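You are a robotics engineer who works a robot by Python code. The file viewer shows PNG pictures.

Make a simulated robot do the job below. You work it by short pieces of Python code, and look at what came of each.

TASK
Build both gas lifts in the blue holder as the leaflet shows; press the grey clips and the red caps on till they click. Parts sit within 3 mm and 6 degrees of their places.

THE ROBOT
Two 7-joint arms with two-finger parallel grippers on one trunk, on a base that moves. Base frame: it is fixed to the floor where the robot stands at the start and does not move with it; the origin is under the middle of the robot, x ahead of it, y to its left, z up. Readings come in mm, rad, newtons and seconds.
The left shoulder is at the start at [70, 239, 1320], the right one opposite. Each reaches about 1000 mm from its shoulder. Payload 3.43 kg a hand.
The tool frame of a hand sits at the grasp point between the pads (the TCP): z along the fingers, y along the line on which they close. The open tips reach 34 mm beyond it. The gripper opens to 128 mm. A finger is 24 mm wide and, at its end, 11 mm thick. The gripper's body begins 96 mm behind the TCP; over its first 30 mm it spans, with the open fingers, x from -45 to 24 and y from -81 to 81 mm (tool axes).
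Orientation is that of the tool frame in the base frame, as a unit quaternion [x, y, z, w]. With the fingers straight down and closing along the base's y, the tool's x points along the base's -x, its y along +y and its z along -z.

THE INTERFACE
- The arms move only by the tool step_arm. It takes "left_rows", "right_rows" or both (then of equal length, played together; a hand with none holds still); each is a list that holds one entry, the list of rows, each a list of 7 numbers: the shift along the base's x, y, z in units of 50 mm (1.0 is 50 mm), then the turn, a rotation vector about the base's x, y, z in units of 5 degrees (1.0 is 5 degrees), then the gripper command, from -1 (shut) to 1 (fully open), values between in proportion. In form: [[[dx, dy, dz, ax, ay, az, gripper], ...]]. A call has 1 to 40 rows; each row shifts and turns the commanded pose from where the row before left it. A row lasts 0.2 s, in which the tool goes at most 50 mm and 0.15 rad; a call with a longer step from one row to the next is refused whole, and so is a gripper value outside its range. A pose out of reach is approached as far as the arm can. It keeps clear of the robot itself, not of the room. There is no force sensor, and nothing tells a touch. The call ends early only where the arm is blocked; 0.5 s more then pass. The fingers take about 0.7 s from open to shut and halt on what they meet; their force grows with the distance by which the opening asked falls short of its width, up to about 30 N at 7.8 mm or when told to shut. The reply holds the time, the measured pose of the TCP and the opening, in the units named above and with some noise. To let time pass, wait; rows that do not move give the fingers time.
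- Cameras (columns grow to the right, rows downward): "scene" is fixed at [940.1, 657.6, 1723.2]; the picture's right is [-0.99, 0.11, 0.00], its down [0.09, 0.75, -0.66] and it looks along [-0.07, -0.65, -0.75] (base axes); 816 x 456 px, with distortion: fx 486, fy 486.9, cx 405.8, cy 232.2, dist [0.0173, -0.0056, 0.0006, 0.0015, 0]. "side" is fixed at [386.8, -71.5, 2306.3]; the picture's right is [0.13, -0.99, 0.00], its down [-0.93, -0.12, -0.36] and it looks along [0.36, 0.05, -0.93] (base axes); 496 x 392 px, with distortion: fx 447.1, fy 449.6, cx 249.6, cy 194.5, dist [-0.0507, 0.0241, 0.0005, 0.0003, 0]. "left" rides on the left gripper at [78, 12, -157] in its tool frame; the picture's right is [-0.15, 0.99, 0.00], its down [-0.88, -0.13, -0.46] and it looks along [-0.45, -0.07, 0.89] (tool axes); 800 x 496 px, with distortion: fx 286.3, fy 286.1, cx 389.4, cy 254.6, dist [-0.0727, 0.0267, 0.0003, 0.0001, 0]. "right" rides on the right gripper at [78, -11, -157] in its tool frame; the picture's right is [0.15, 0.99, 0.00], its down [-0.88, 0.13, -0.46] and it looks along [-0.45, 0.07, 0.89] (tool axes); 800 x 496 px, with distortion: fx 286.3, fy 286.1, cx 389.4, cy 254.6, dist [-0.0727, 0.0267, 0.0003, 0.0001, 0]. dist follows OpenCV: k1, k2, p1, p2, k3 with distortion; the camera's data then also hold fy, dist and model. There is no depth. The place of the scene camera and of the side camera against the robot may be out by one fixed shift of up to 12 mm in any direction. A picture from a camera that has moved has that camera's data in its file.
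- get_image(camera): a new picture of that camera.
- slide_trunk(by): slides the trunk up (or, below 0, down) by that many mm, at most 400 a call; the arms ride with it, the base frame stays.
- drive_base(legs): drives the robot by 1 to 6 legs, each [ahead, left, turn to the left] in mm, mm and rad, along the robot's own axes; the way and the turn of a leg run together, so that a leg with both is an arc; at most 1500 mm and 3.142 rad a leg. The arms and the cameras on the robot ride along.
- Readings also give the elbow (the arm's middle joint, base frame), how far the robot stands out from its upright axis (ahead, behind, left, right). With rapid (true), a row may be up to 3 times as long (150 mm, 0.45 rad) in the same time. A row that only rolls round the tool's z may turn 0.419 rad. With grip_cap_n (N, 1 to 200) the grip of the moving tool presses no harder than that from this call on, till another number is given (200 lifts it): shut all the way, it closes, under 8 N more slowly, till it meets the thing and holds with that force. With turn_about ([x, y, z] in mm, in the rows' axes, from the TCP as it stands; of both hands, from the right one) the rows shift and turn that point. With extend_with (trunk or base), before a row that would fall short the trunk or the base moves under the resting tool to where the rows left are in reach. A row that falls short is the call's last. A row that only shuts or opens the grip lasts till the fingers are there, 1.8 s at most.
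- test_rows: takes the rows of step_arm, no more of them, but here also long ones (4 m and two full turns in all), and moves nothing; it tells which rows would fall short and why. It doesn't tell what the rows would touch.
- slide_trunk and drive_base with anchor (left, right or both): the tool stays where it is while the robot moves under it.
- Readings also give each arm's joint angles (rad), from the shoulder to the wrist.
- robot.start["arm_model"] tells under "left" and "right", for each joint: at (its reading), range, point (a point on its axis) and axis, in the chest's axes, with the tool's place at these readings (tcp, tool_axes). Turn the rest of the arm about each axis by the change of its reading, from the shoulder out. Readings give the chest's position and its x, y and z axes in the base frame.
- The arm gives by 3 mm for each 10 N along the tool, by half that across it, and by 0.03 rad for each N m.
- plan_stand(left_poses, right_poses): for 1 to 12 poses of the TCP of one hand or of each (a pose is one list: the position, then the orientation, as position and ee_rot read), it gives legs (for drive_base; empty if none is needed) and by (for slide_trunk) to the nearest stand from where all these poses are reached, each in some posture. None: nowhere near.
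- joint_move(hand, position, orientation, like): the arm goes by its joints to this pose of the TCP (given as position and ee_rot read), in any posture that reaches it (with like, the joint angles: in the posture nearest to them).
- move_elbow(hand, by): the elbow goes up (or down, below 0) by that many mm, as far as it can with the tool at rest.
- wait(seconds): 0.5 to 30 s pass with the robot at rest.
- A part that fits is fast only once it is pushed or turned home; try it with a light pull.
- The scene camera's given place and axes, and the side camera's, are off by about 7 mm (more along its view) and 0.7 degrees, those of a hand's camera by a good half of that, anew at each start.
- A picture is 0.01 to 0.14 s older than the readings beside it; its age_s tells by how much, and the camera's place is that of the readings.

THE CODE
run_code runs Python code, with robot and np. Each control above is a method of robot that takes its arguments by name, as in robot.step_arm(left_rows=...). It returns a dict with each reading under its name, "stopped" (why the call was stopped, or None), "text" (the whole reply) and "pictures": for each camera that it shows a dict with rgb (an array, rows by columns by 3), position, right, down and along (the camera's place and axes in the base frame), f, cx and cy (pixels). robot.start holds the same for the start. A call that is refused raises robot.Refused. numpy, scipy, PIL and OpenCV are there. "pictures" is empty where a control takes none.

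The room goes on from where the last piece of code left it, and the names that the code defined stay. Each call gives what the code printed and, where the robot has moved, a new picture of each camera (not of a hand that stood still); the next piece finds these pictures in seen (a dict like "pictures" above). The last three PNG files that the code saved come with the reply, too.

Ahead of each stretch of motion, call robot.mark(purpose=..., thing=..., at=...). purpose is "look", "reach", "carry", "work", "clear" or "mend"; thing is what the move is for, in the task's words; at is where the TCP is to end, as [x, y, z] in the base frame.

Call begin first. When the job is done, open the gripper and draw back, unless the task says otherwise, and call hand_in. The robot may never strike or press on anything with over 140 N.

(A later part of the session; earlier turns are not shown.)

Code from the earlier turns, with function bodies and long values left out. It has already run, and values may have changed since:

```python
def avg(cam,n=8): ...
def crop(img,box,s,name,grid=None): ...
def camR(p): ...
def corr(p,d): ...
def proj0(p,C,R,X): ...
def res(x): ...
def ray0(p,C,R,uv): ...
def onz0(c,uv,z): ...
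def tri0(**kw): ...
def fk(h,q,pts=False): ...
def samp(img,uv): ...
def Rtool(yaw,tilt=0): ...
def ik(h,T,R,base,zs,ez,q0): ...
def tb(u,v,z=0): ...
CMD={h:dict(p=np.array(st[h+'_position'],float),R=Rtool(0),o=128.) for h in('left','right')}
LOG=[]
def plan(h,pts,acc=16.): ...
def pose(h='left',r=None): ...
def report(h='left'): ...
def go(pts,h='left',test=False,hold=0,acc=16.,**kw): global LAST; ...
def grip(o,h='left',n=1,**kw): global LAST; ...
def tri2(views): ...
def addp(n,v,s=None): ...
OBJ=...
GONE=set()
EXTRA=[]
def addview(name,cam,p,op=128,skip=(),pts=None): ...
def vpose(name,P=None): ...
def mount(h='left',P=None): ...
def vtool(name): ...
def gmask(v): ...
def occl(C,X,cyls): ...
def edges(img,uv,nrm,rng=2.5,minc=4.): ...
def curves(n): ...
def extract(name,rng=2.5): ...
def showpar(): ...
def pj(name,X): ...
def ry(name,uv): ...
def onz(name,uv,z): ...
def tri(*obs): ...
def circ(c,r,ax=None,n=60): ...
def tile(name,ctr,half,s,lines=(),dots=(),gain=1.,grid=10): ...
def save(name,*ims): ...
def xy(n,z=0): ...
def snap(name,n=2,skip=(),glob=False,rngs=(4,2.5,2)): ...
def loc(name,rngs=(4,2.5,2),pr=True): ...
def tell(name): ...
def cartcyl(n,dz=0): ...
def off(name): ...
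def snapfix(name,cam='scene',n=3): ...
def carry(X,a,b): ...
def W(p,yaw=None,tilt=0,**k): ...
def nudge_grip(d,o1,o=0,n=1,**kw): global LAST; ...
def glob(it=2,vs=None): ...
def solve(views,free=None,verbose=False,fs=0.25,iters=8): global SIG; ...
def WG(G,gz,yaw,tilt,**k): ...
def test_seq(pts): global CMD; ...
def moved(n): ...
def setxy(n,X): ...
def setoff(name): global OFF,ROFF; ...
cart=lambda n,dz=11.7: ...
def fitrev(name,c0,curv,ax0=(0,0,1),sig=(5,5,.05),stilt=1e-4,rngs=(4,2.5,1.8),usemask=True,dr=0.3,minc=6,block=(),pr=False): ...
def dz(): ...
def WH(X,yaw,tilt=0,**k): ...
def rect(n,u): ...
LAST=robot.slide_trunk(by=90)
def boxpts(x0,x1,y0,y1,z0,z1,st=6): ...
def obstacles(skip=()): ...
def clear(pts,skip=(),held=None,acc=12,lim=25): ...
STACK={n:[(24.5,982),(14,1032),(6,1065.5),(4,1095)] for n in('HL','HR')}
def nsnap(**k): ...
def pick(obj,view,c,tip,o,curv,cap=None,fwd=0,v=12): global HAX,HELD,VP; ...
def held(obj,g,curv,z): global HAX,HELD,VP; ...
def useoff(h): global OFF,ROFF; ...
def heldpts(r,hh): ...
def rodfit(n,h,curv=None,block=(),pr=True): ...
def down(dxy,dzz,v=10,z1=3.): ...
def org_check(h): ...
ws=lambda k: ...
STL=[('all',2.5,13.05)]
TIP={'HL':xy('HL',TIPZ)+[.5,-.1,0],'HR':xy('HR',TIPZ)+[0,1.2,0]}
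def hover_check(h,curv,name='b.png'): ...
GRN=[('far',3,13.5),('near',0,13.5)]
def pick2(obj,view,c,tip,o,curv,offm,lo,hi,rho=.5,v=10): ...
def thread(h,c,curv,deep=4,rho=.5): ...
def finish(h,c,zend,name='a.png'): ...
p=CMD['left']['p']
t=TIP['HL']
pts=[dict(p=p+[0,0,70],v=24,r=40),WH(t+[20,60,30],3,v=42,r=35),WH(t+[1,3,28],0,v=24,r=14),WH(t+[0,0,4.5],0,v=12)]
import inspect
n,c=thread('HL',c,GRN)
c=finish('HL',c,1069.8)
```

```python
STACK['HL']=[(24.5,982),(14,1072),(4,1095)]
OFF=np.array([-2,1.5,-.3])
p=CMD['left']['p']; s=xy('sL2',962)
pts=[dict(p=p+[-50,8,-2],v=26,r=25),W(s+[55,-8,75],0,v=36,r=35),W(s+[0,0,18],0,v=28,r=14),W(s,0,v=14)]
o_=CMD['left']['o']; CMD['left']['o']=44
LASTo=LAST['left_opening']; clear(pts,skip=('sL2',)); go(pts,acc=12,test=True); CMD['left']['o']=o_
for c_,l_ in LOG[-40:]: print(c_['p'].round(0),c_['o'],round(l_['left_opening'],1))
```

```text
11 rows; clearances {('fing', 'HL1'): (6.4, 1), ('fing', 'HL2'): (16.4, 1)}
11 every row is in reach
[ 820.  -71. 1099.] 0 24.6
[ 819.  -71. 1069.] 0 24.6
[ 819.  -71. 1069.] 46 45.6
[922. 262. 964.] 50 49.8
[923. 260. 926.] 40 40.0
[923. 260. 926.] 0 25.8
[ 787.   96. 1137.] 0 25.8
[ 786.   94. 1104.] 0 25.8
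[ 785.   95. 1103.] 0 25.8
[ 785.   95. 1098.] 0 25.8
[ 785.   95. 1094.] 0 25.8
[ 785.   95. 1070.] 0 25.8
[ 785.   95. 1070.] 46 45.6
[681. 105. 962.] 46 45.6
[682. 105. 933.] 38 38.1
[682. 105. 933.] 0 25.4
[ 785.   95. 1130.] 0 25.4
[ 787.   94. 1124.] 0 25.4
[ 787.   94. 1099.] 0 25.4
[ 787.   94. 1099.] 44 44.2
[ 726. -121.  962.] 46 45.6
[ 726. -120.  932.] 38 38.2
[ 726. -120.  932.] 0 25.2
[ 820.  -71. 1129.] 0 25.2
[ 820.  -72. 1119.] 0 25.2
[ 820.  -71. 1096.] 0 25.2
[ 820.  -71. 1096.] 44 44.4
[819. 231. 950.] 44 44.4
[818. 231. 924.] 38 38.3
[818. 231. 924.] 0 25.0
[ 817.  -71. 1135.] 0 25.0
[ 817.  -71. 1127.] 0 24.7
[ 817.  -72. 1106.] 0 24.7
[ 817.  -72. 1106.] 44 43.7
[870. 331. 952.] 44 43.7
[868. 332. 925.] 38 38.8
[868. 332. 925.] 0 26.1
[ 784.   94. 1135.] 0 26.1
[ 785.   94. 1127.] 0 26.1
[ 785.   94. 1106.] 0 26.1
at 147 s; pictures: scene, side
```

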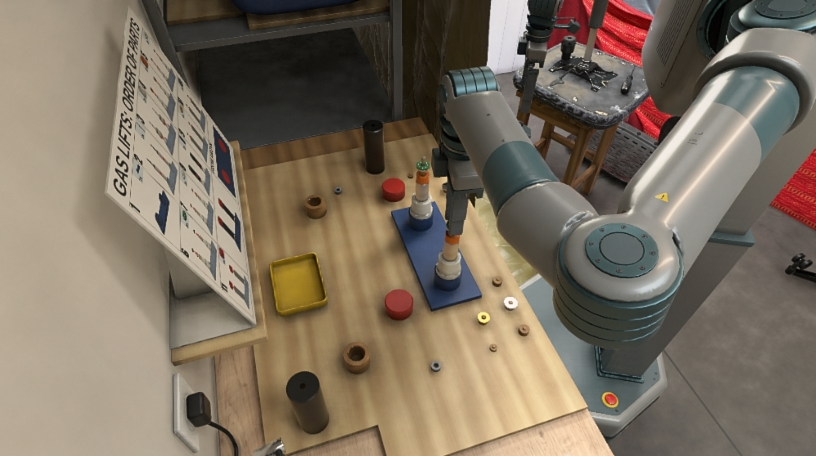

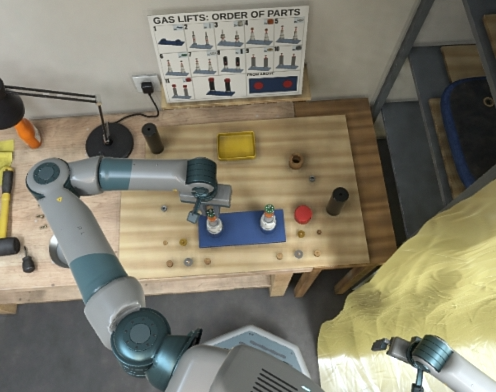

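```python
robot.mark(purpose='clear',thing='green bearing (left lift)',at=[float(x) for x in p+OFF+[-50,2,0]])
grip(44)
robot.mark(purpose='reach',thing='second steel washer (left lift)',at=[667.7,165.6,932.4])
pts[0]['p']=p+[-52,2,0]
go(pts,acc=12)
n=nsnap(); c,a,d=fitrev(n,xy('sL2',901.4),STL,pr=True)
save('a.png',tile(n,(390,215),(50,45),10,dots=d,gain=1.1))
```

```text
t 148.0 stop None pos [ 782.9   93.8 1104.9] err [-1.71 -0.19 -0.92] rot err deg [0.05 0.14 0.12] open 43.9 q [1.3, 1.094, -1.45, 2.278, -1.744, 1.559, -1.676] elb [713.2, 427.1, 1351.4] chest [266.4, -72.4, 1408.7]
t 150.6 stop None pos [667.4 165.8 962.7] err [-2.27  1.74  0.4 ] rot err deg [0.05 0.14 0.12] open 43.9 q [0.939, 1.262, -1.649, 2.428, -2.232, 1.293, -1.583] elb [635.1, 486.2, 1314.7] chest [265.5, -72.4, 1408.5]
v62 147 med px 0.184 [-0.33  0.15 -0.12 -0.24  0.37 -3.18]
v62 vis TCP [666.93 165.42 962.57] vis-cmd [-2.74  1.36  0.27] [0.04 0.15 0.25] vis-read [-0.47 -0.38 -0.13] [-0.01  0.01  0.13]
v62 c [667.53 165.25 901.4 ] sd [0.1  0.09 0.05] tilt deg [ 0. -0.] dr [0.01] med 0.12 [84]
at 151 s; pictures: scene, left, side, a.png
```

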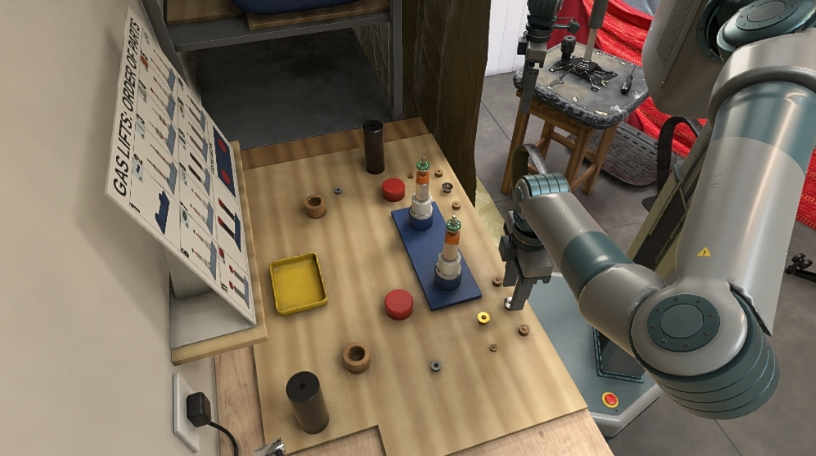

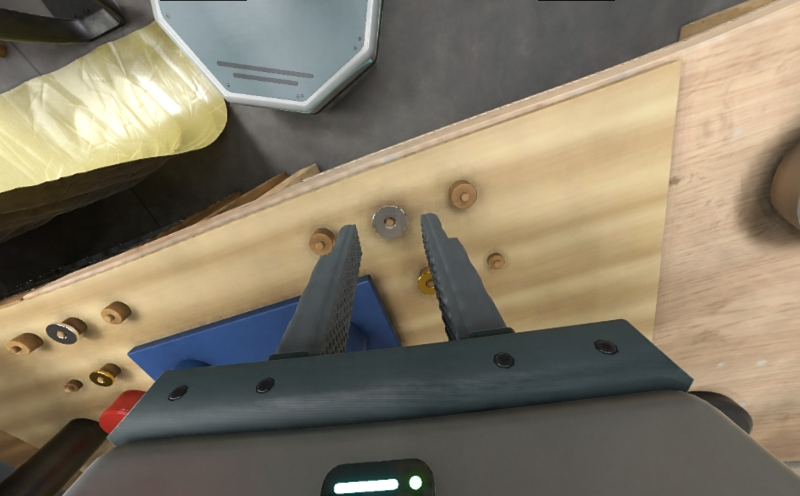

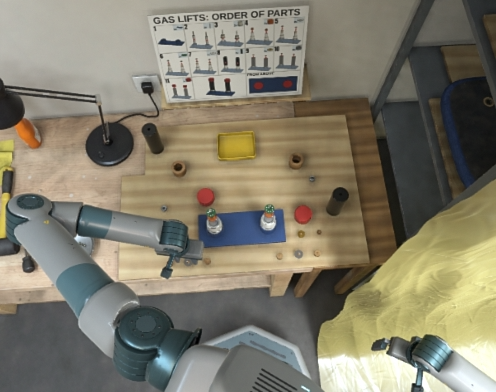

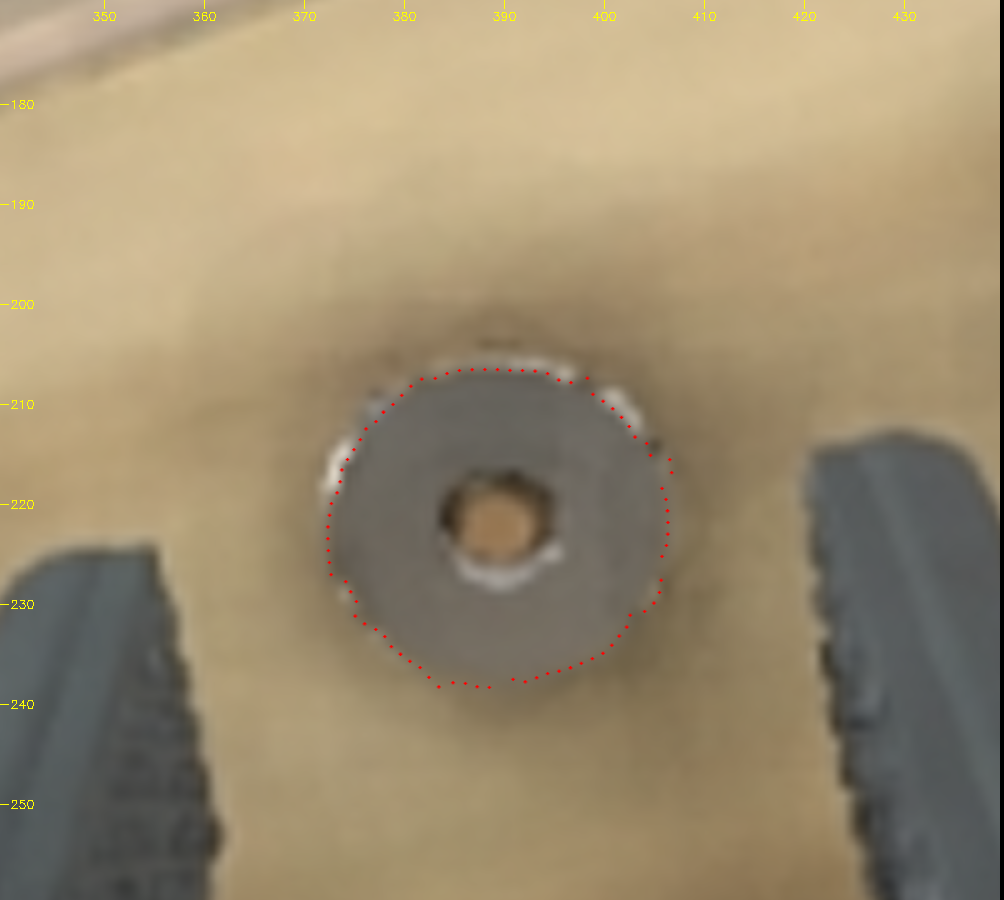

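```python
pick('sL2',n,c,-1.5,38,STL)
useoff('HL'); t=TIP['HL']; p=CMD['left']['p']
pts=[dict(p=p+[0,0,50],v=24,r=30),WH(t+[-62,30,-20],0,v=36,r=25),WH(t+[-36,16,30],0,v=32,r=20),WH(t+[-3,0,28],0,v=22,r=12),WH(t+[0,0,4.5],0,v=12)]
clear(pts,held=heldpts(13.3,2.5)); go(pts,acc=12,test=True)
```

```text
t 151.9 stop None pos [667.6 164.6 933. ] err [-2.67  0.71 -0.63] rot err deg [0.05 0.25 0.23] open 37.8 q [0.888, 1.23, -1.667, 2.368, -2.288, 1.251, -1.583] elb [638.3, 475.8, 1296.1] chest [265.4, -72.4, 1408.4]
v63 138 med px 0.166 [ 0.11 -0.71  1.85  1.07  2.35 -1.76]
v63 vis TCP [668.17 164.45 932.79] vis-cmd [-2.1   0.57 -0.84] [0.06 0.24 0.24] vis-read [ 0.57 -0.15 -0.21] [ 0.01 -0.01  0.01]
part in tool before closing [ 0.98  0.7  31.39]
t 152.5 stop None pos [667.6 164.5 933.3] err [-2.67  0.61 -0.33] rot err deg [0.05 0.25 0.23] open 25.5 q [0.888, 1.23, -1.665, 2.368, -2.286, 1.251, -1.583] elb [638.3, 475.8, 1296.1] chest [265.5, -72.4, 1408.4]
v64 62 med px 0.115 [ 0.58 -0.29  1.1   1.62  2.58 -0.66]
v64 vis TCP [668.13 164.81 933.82] vis-cmd [-2.15  0.92  0.19] [0.12 0.33 0.19] vis-read [0.53 0.31 0.52] [ 0.07  0.07 -0.04]
v64 c [667.7  164.92 901.4 ] sd [0.09 0.18 0.05] tilt deg [-0.  0.] dr [0.72] med 0.2 [53]
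HELD [ 0.32  0.07 32.42]
13 rows; clearances {('fing', 'HL2'): (8.6, 13), ('held', 'HL2'): (10.0, 13), ('fing', 'HL1'): (23.1, 13)}
13 every row is in reach
at 153 s; pictures: scene, left, side, a.png
```

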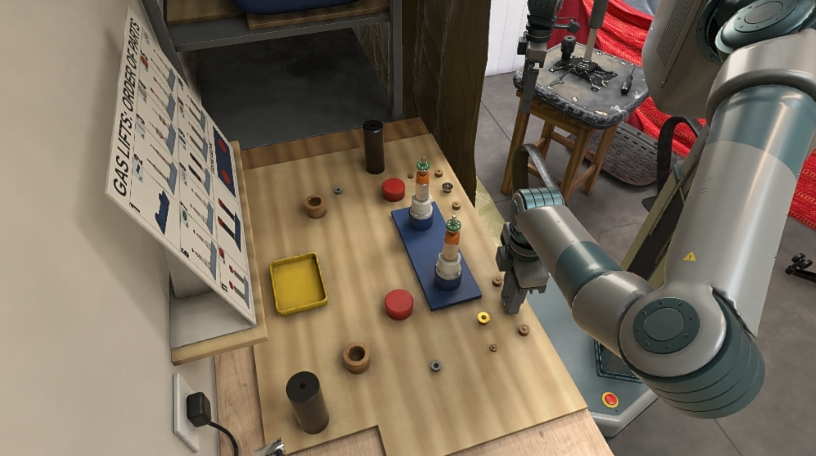

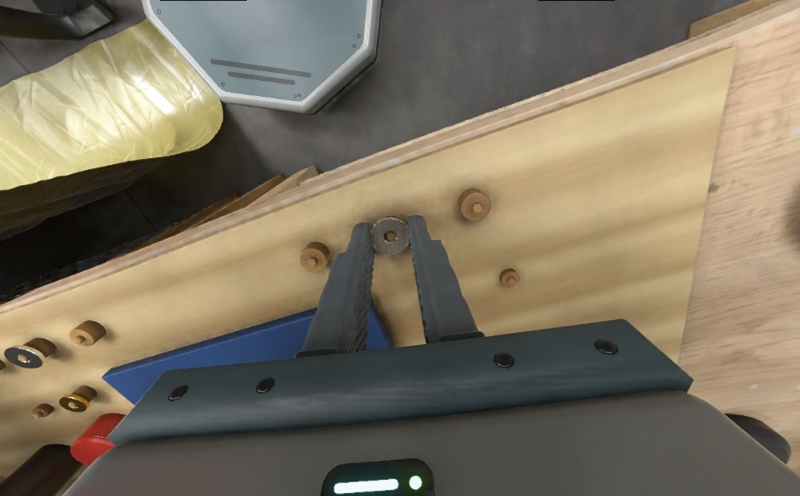

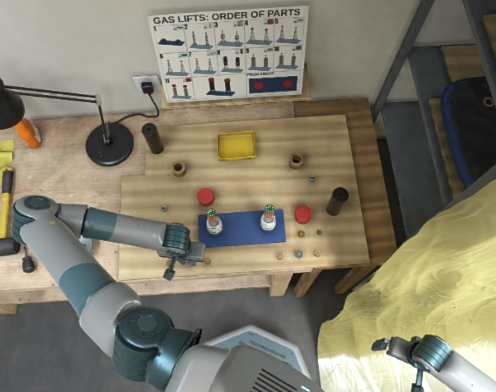

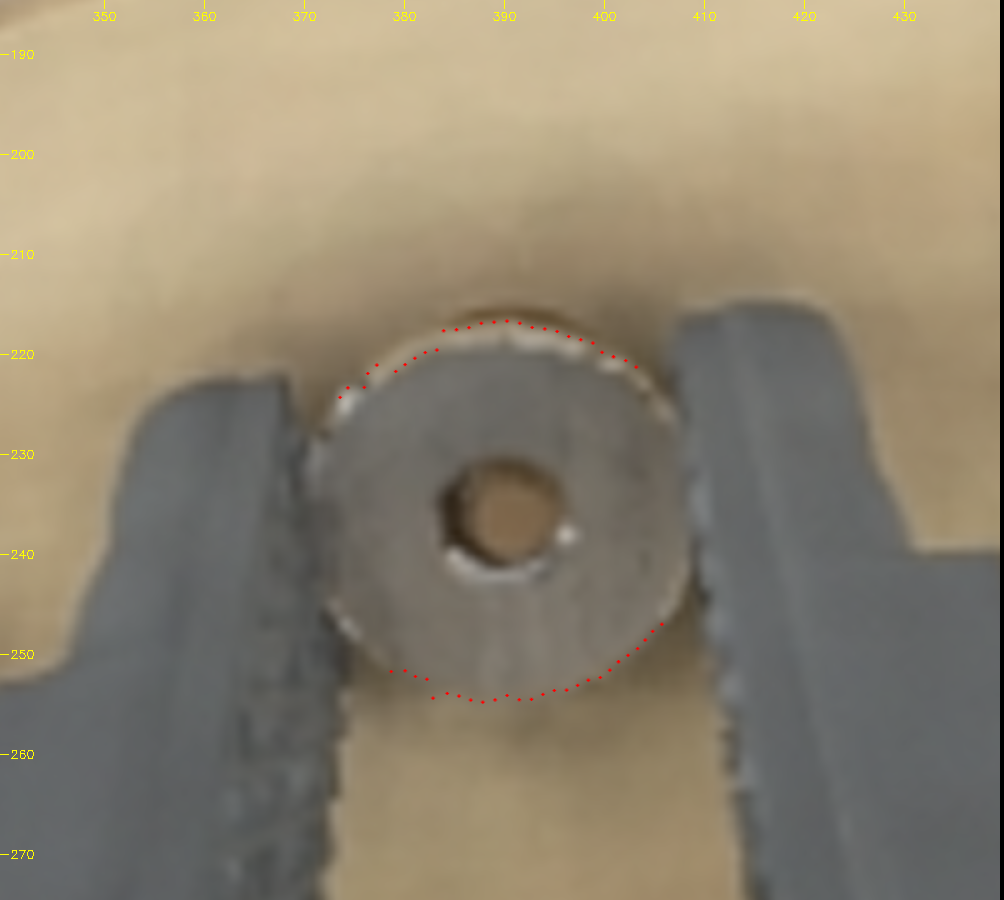

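```python
robot.mark(purpose='carry',thing='second steel washer (left lift)',at=[783.4,96.5,1109])
go(pts,acc=12)
n,c=hover_check('HL',STL)
```

```text
t 155.6 stop None pos [ 783.6   93.3 1130.9] err [-1.59 -0.6  -0.52] rot err deg [0.05 0.25 0.12] open 25.5 q [1.33, 1.091, -1.408, 2.281, -1.689, 1.602, -1.674] elb [717.5, 427.3, 1361.4] chest [266.2, -70.5, 1410.5]
v65 336 med px 0.147 [-1.1  -0.05  0.35  0.76 -0.92 -0.63]
v65 vis TCP [ 783.88   93.79 1130.96] vis-cmd [-1.31 -0.11 -0.46] [0.08 0.21 0.19] vis-read [0.28 0.49 0.06] [ 0.03 -0.04  0.07]
held now [-0.27 -0.21 32.42] part-socket [   0.94   -3.11 1098.54]
part-oldtip [ 0.74 -2.86  3.74]
at 156 s; pictures: scene, left, side, b.png
```

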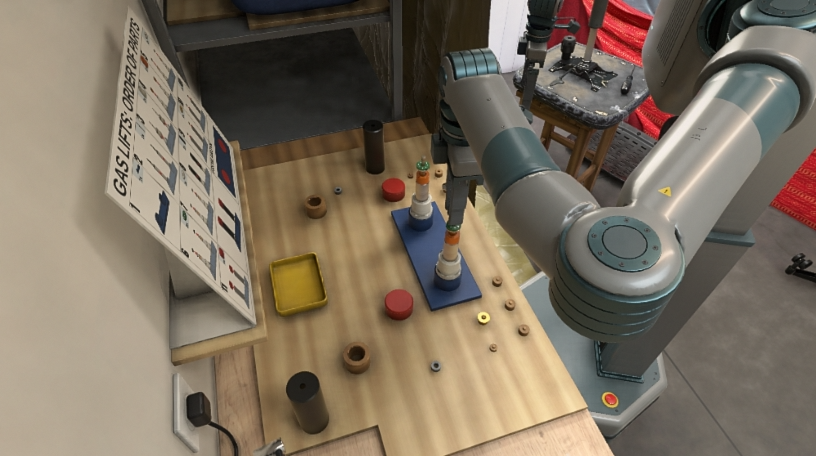

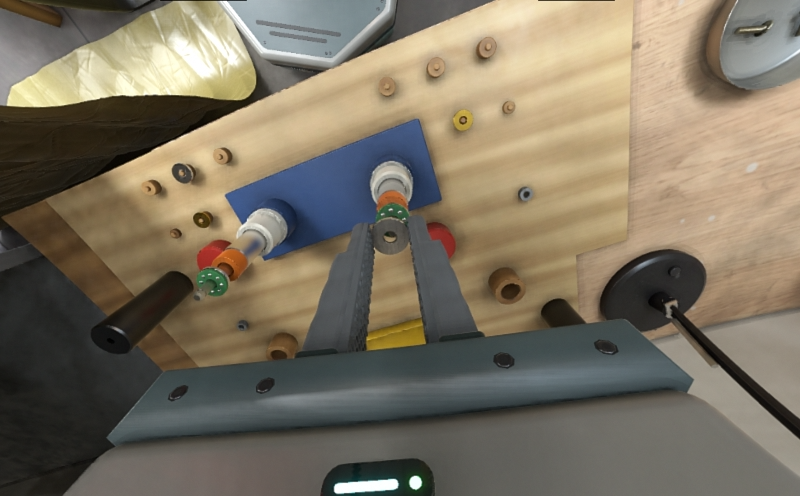

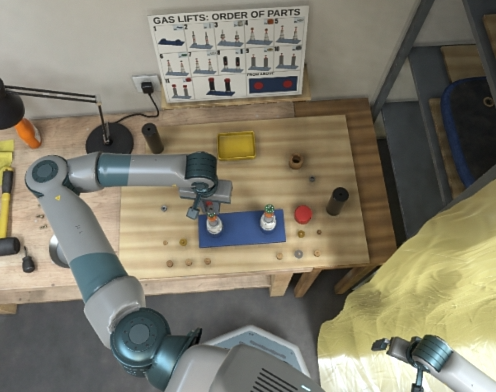

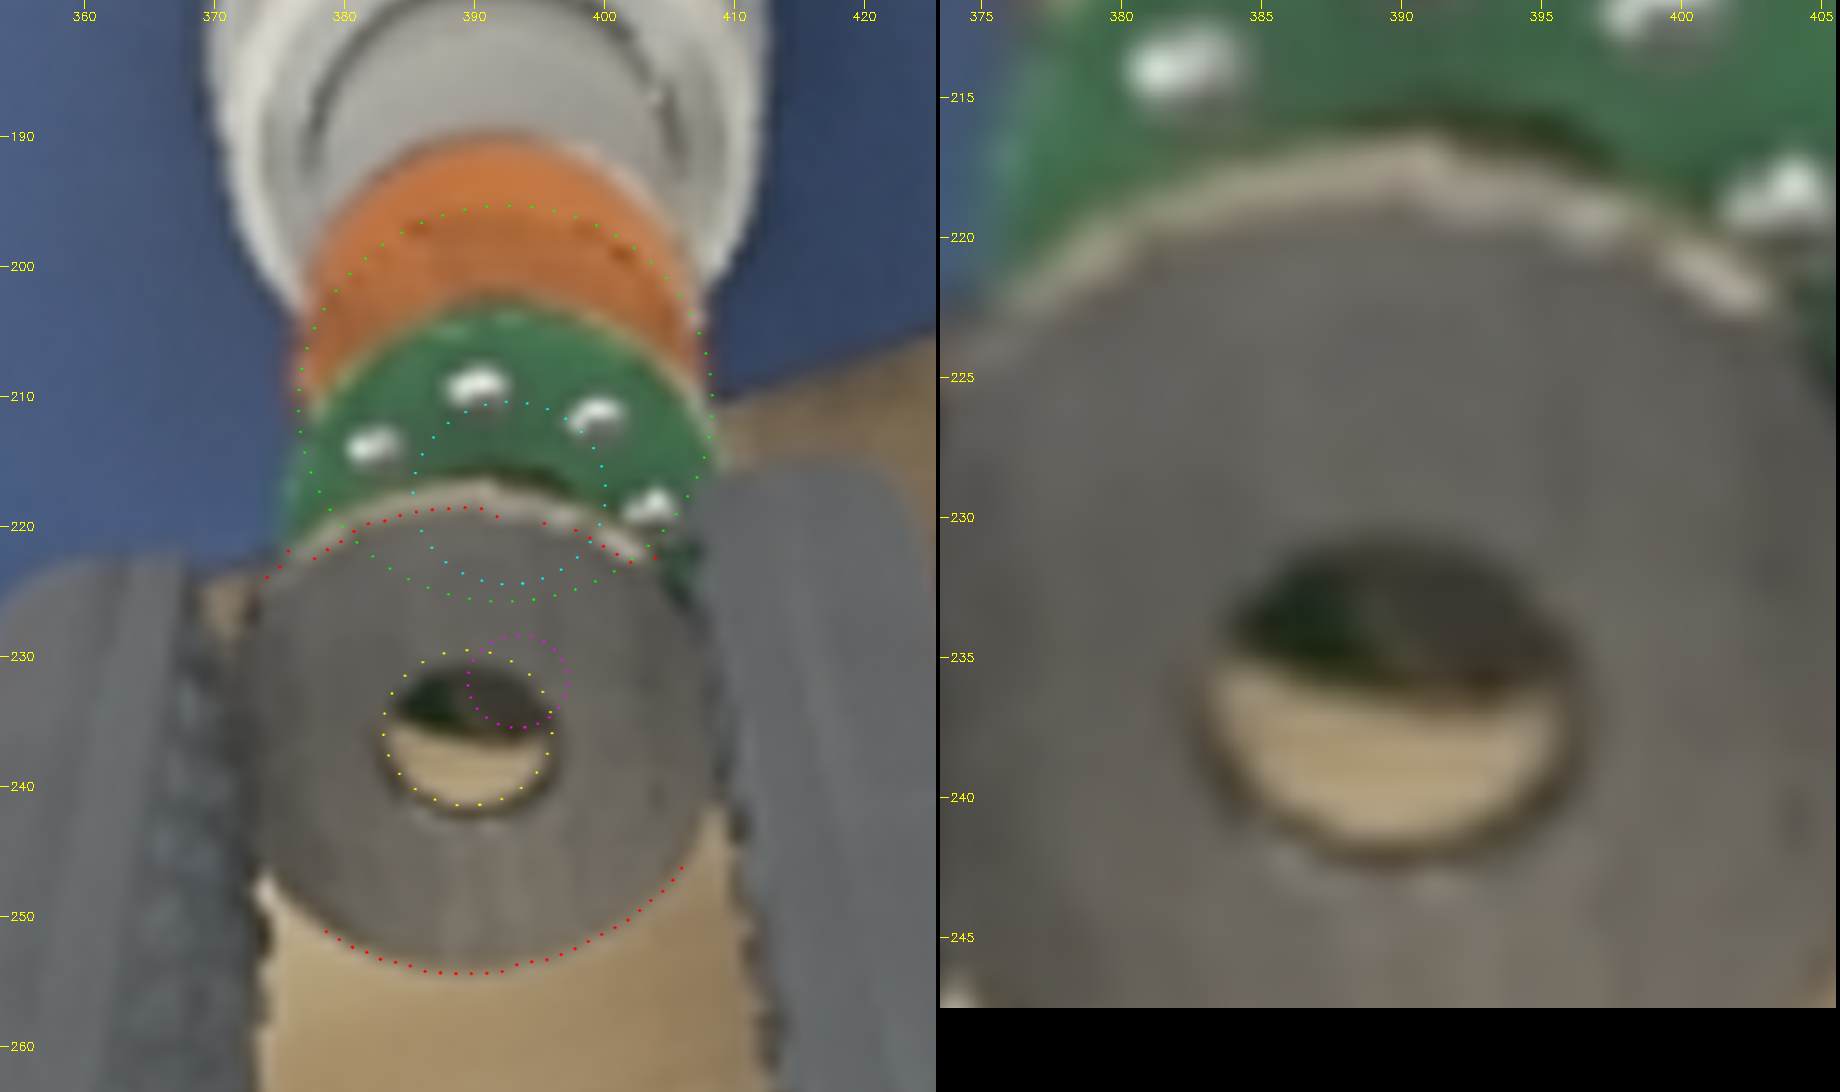

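```python
n,c=thread('HL',c,STL,rho=.6)
```

```text
t 156.8 stop None pos [ 782.5   97.1 1122.4] err [-2.03  1.38 -0.98] rot err deg [0.16 0.37 0.23] open 25.5 q [1.319, 1.101, -1.431, 2.281, -1.712, 1.58, -1.681] elb [709.0, 430.7, 1360.5] chest [267.4, -72.6, 1413.1]
v66 315 med px 0.161 [-0.63 -0.48  0.86  1.17  0.72 -1.07]
v66 vis TCP [ 782.93   97.82 1123.17] vis-cmd [-1.6   2.1  -0.21] [0.13 0.31 0.21] vis-read [0.43 0.72 0.77] [-0.03 -0.06 -0.02]
held now [ 0.33  0.43 32.42] part-socket [  -0.67    1.59 1090.75]
part-oldtip [-0.87  1.84 -4.05]
at 157 s; pictures: scene, left, side, b.png
```

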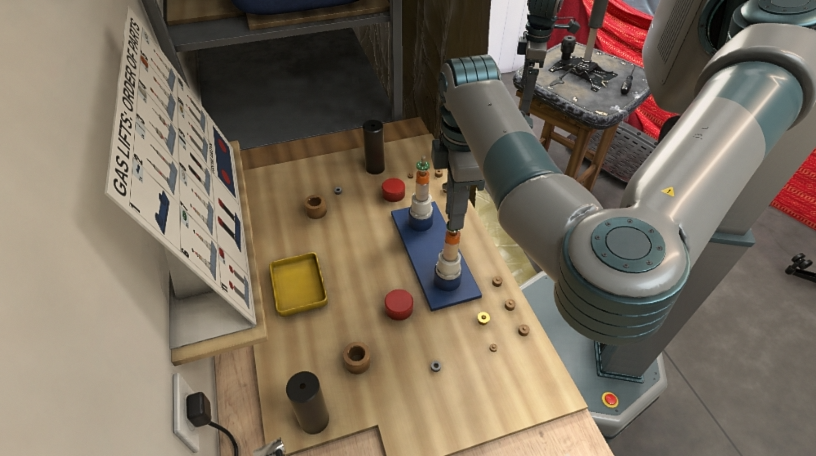

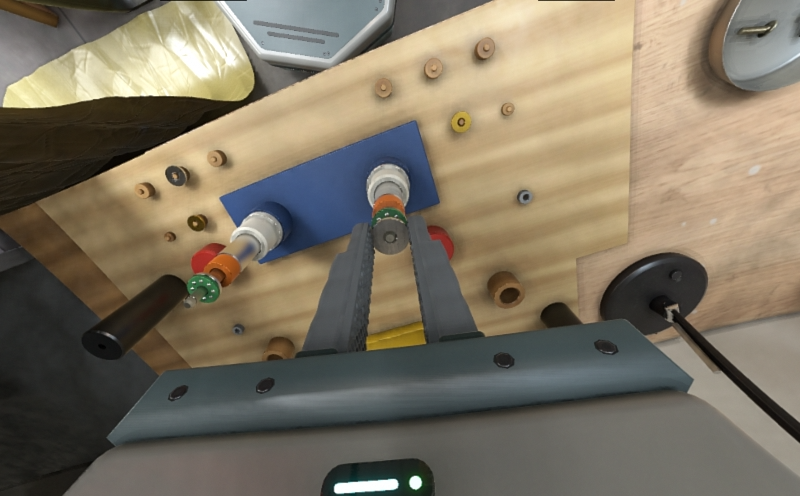

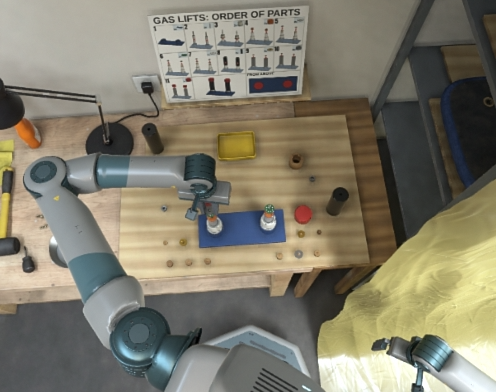

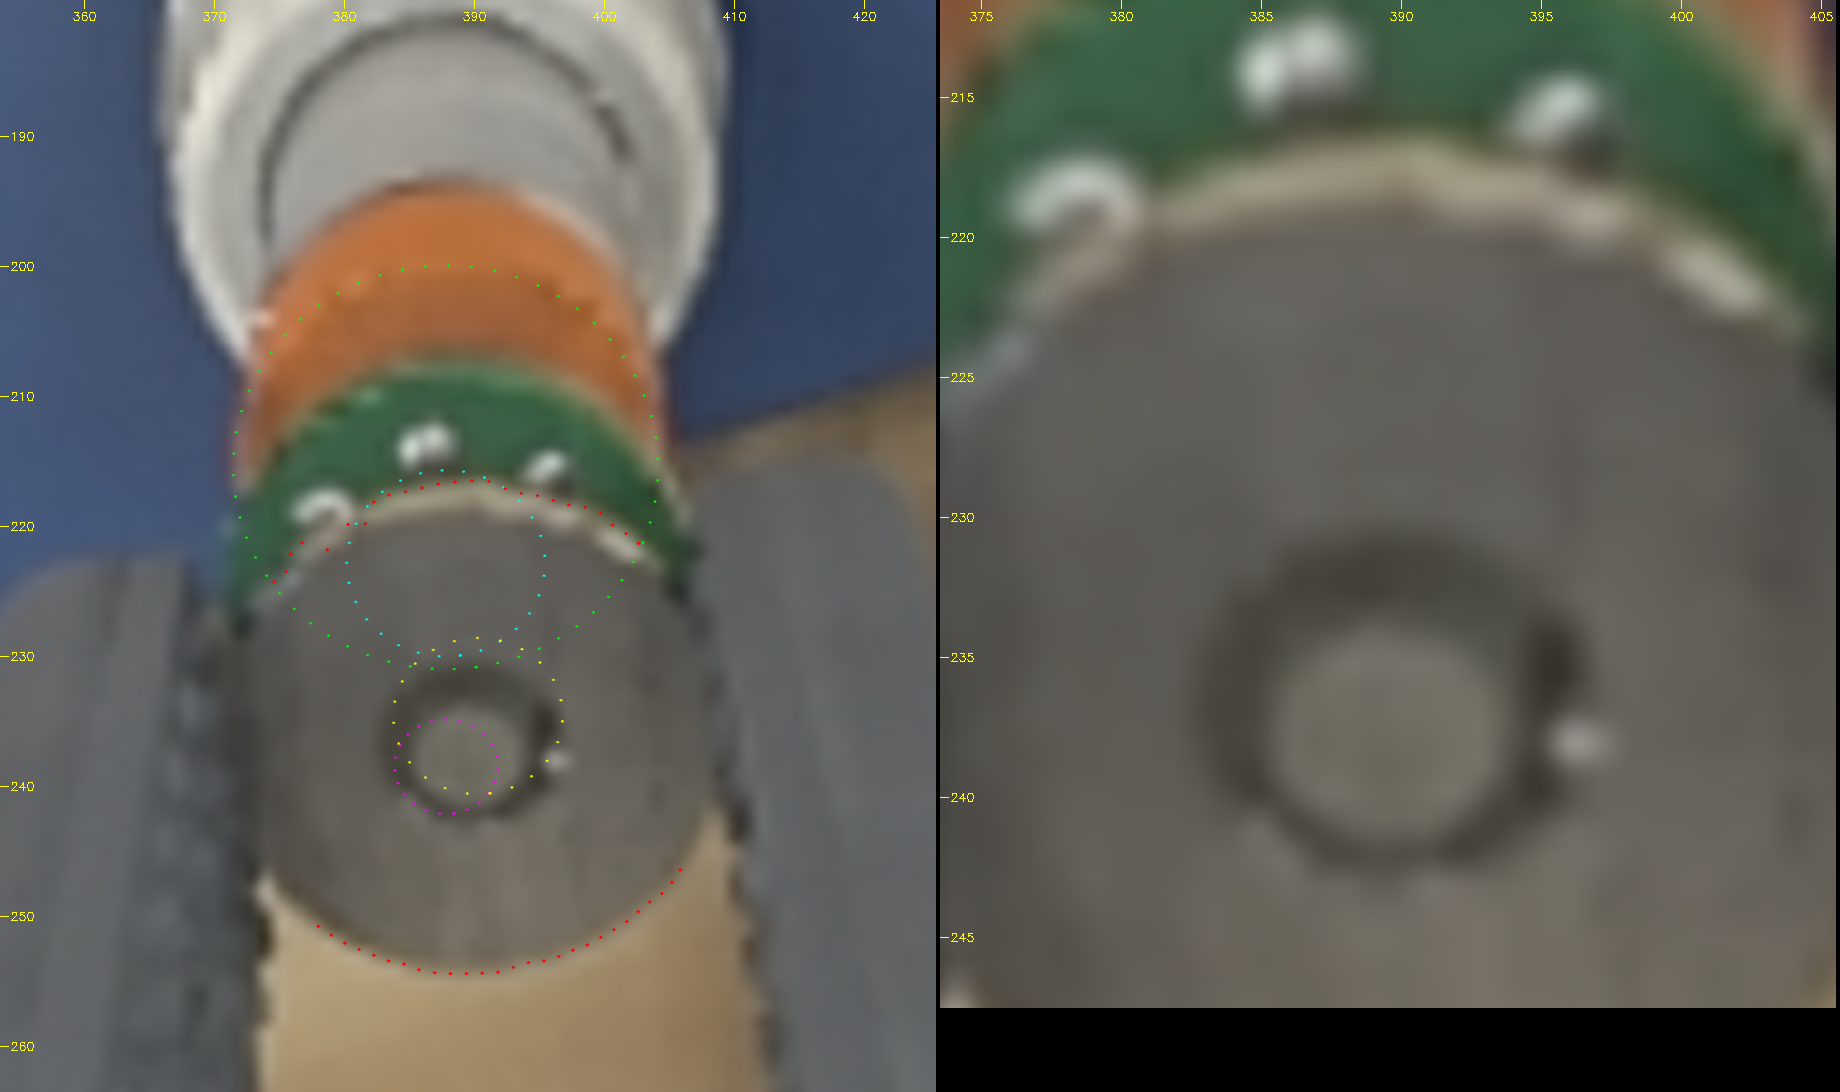

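```python
T,R=vtool(n); HELD=np.array([0,0,32.42]); c=T+R@HELD; print(c-TIP['HL'])
c=finish('HL',c,1077.0)
STACK['HL']=[(24.5,982),(14,1075),(4,1095)]
OFF=np.array([-2,1.8,-.3])
p=CMD['left']['p']; s=xy('sR2',962)
pts=[dict(p=p+[-55,-2,0],v=26,r=28),W([722,-90,1075],0,v=45,r=50),W(s+[0,0,30],0,v=36,r=24),W(s,0,v=14)]
o_=CMD['left']['o']; CMD['left']['o']=44
clear(pts,skip=('sR2',)); go(pts,acc=12,test=True); CMD['left']['o']=o_
```

```text
[-0.54  1.41 -4.05]
t 157.8 stop None pos [ 784.4   95.5 1111.2] err [-0.59  1.46  1.93] rot err deg [0.05 0.25 0.23] open 25.5 q [1.295, 1.094, -1.442, 2.271, -1.744, 1.562, -1.682] elb [708.7, 430.1, 1354.1] chest [266.9, -72.7, 1413.1]
v67 325 med px 0.147 [-0.61 -0.17  0.76  0.5   0.47 -0.54]
v67 vis TCP [ 784.04   95.84 1110.59] vis-cmd [-0.96  1.81  1.32] [0.1  0.24 0.21] vis-read [-0.36  0.34 -0.61] [ 0.05 -0.01 -0.02]
end [   0.61   -0.59 1078.17]
14 rows; clearances {('fing', 'HL1'): (6.0, 1), ('fing', 'HL2'): (16.0, 1)}
14 every row is in reach
at 158 s; pictures: scene, left, side, a.png
```

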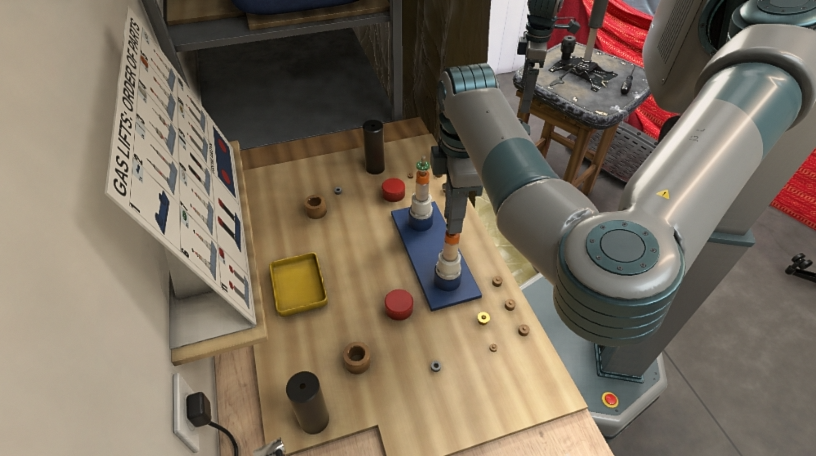

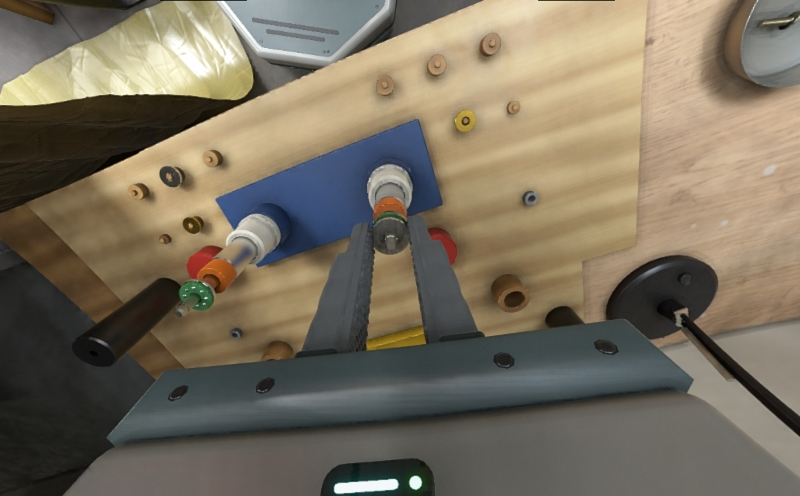

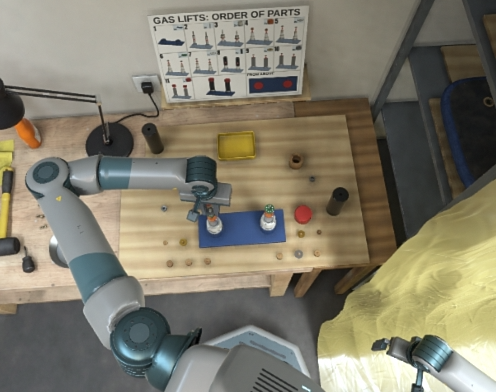

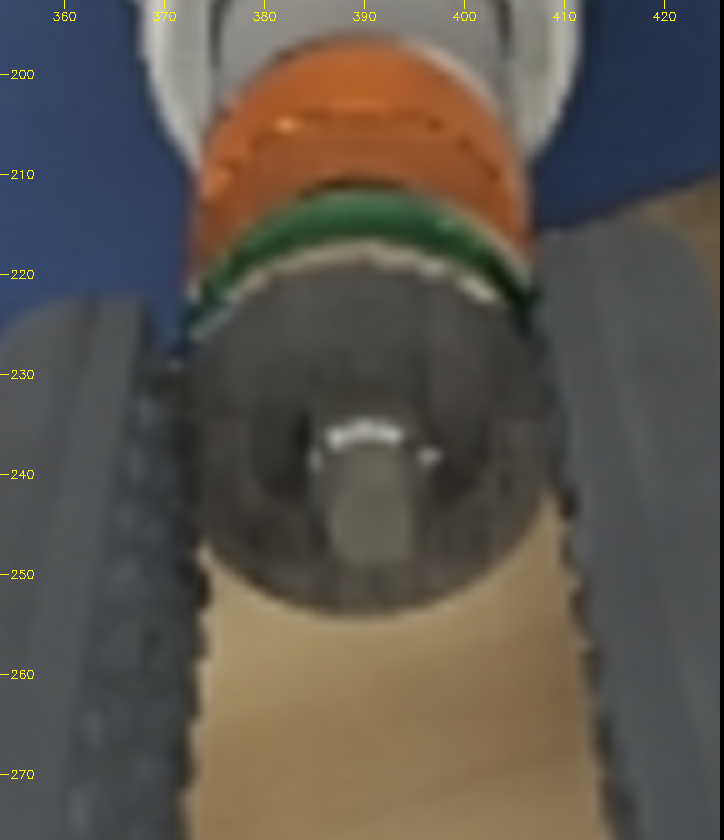

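```python
robot.mark(purpose='clear',thing='second steel washer (left lift)',at=[float(x) for x in p+OFF+[-55,-2,0]])
grip(44)
n=nsnap(); save('b.png',tile(n,(390,230),(36,42),10,gain=1.2))
robot.mark(purpose='reach',thing='second steel washer (right lift)',at=[736,-177.8,934])
go(pts,acc=12)
STL2=[('far',2.5,13.2),('near',0,13.3)]
n=nsnap(); c,a,d=fitrev(n,xy('sR2',901.4),STL,pr=True)
save('a.png',tile(n,(390,215),(50,45),10,dots=d,gain=1.1))
```

```text
t 158.7 stop None pos [ 783.6   96.1 1107.8] err [-1.39  2.06 -1.47] rot err deg [0.05 0.25 0.23] open 44.2 q [1.292, 1.096, -1.443, 2.272, -1.747, 1.56, -1.682] elb [708.5, 428.9, 1355.3] chest [267.2, -72.6, 1413.0]
v68 323 med px 0.200 [ 0.08  1.15  1.47 -0.02 -0.02 -0.66]
v68 vis TCP [ 783.43   96.44 1108.72] vis-cmd [-1.56  2.41 -0.55] [0.11 0.2  0.23] vis-read [-0.17  0.34  0.92] [ 0.06 -0.05 -0.01]
t 162.4 stop None pos [ 735.2 -179.5  961.6] err [-2.85  0.08 -0.7 ] rot err deg [0.16 0.25 0.12] open 44.2 q [1.115, 0.374, -1.6, 1.89, -2.037, 1.52, -1.319] elb [786.4, 156.1, 1232.9] chest [267.2, -73.1, 1412.0]
v69 213 med px 0.213 [-0.4  -0.13  0.05 -2.81 -1.08 -0.81]
v69 vis TCP [ 735.44 -178.94  961.08] vis-cmd [-2.61  0.64 -1.22] [0.07 0.07 0.17] vis-read [ 0.24  0.56 -0.52] [-0.09 -0.19  0.05]
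v69 c [ 735.87 -177.81  901.4 ] sd [0.08 0.08 0.05] tilt deg [-0. -0.] dr [0.2] med 0.14 [88]
at 162 s; pictures: scene, left, side, b.png, a.png
```

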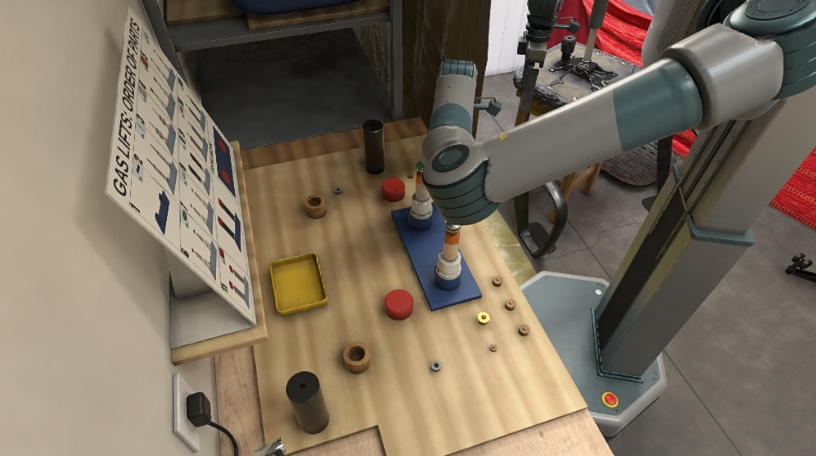

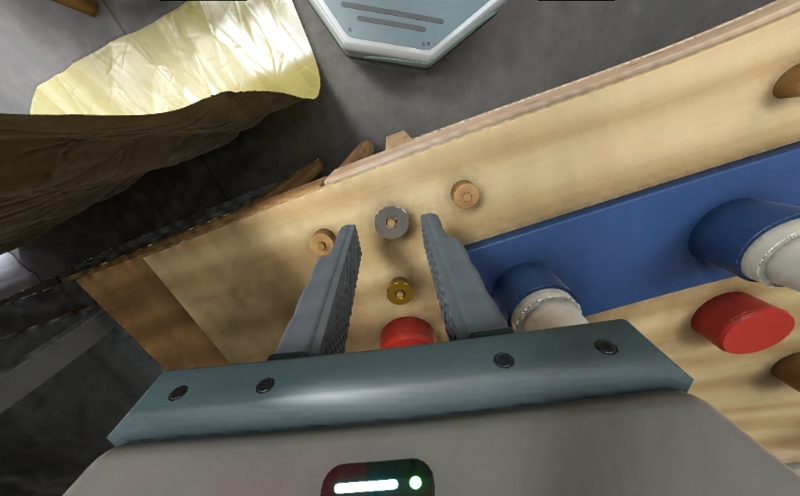

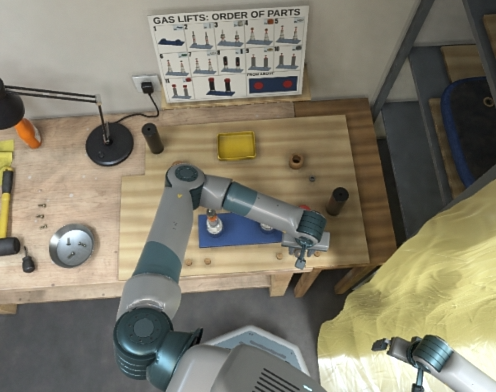

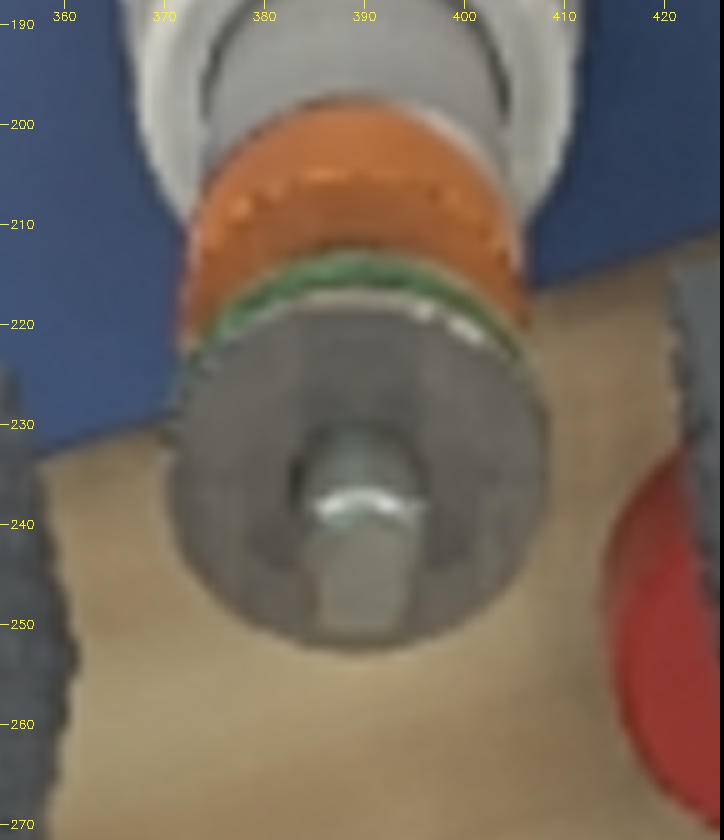

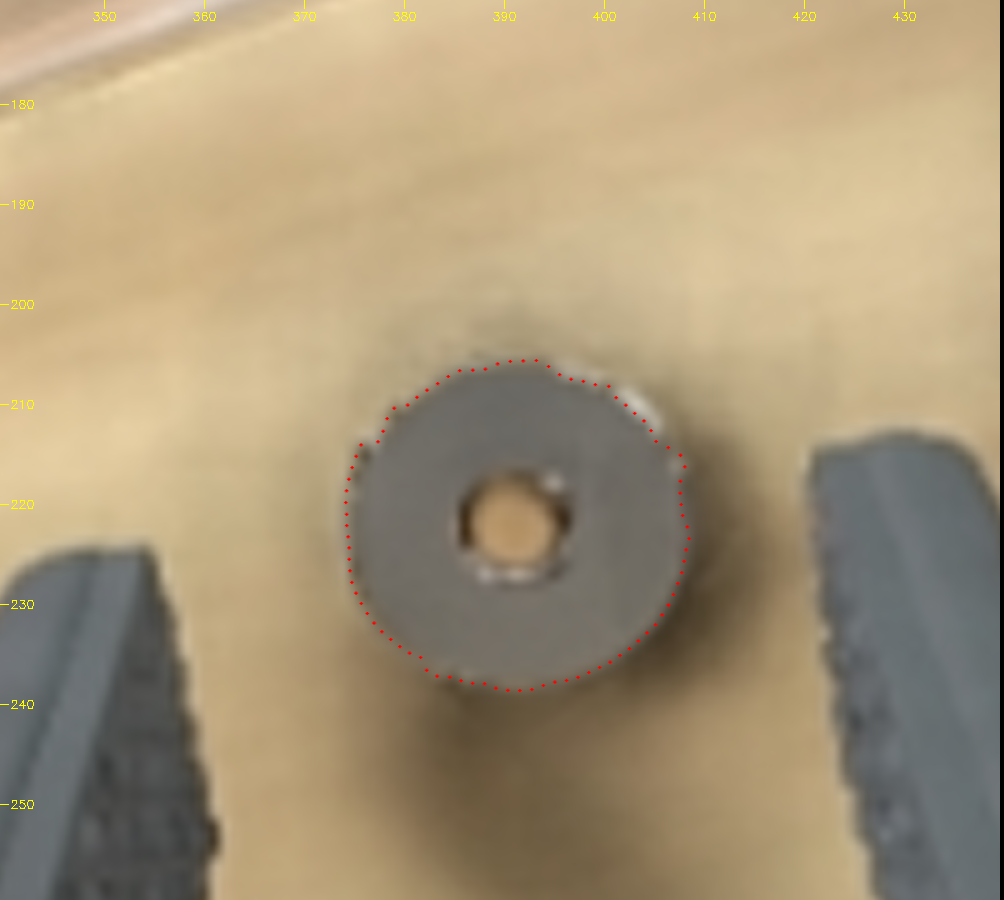

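```python
pick('sR2',n,c,-1.5,38,STL2)
useoff('HR'); t=TIP['HR']; p=CMD['left']['p']
pts=[dict(p=p+[0,0,70],v=24,r=35),WH(t+[-42,-34,30],0,v=36,r=22),WH(t+[-2,-2,28],0,v=22,r=12),WH(t+[0,0,4.5],0,v=12)]
clear(pts,held=heldpts(13.3,2.5)); go(pts,acc=12,test=True)
```

```text
t 163.7 stop None pos [ 734.9 -176.7  934.3] err [-3.58  1.75 -0.82] rot err deg [0.16 0.37 0.12] open 38.2 q [1.082, 0.374, -1.625, 1.848, -2.073, 1.48, -1.342] elb [782.9, 156.4, 1218.0] chest [267.2, -73.0, 1412.0]
v70 167 med px 0.245 [ 0.18  0.16  0.58 -3.78  1.52  1.28]
v70 vis TCP [ 736.54 -176.42  933.54] vis-cmd [-1.94  2.04 -1.58] [0.19 0.06 0.19] vis-read [ 1.64  0.28 -0.76] [ 0.02 -0.31  0.07]
part in tool before closing [ 0.6  -1.29 32.13]
t 164.3 stop None pos [ 734.6 -177.   934.5] err [-3.88  1.45 -0.62] rot err deg [0.16 0.37 0.12] open 25.3 q [1.082, 0.374, -1.623, 1.848, -2.073, 1.482, -1.342] elb [782.9, 156.4, 1218.0] chest [267.2, -73.2, 1412.0]
v71 123 med px 0.213 [-0.11  0.2   0.63 -3.21  1.93  1.33]
v71 vis TCP [ 736.18 -176.95  933.71] vis-cmd [-2.3   1.51 -1.41] [0.27 0.12 0.21] vis-read [ 1.58  0.05 -0.79] [ 0.11 -0.25  0.09]
v71 c [ 736.32 -176.75  901.4 ] sd [0.23 0.13 0.05] tilt deg [ 0. -0.] dr [-0.33 -0.31] med 0.11 [27, 27]
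HELD [-0.12  0.07 32.31]
14 rows; clearances {('fing', 'HR2'): (7.8, 14), ('held', 'HR2'): (9.4, 14), ('fing', 'HR1'): (23.0, 14)}
14 every row is in reach
at 164 s; pictures: scene, left, side, a.png
```

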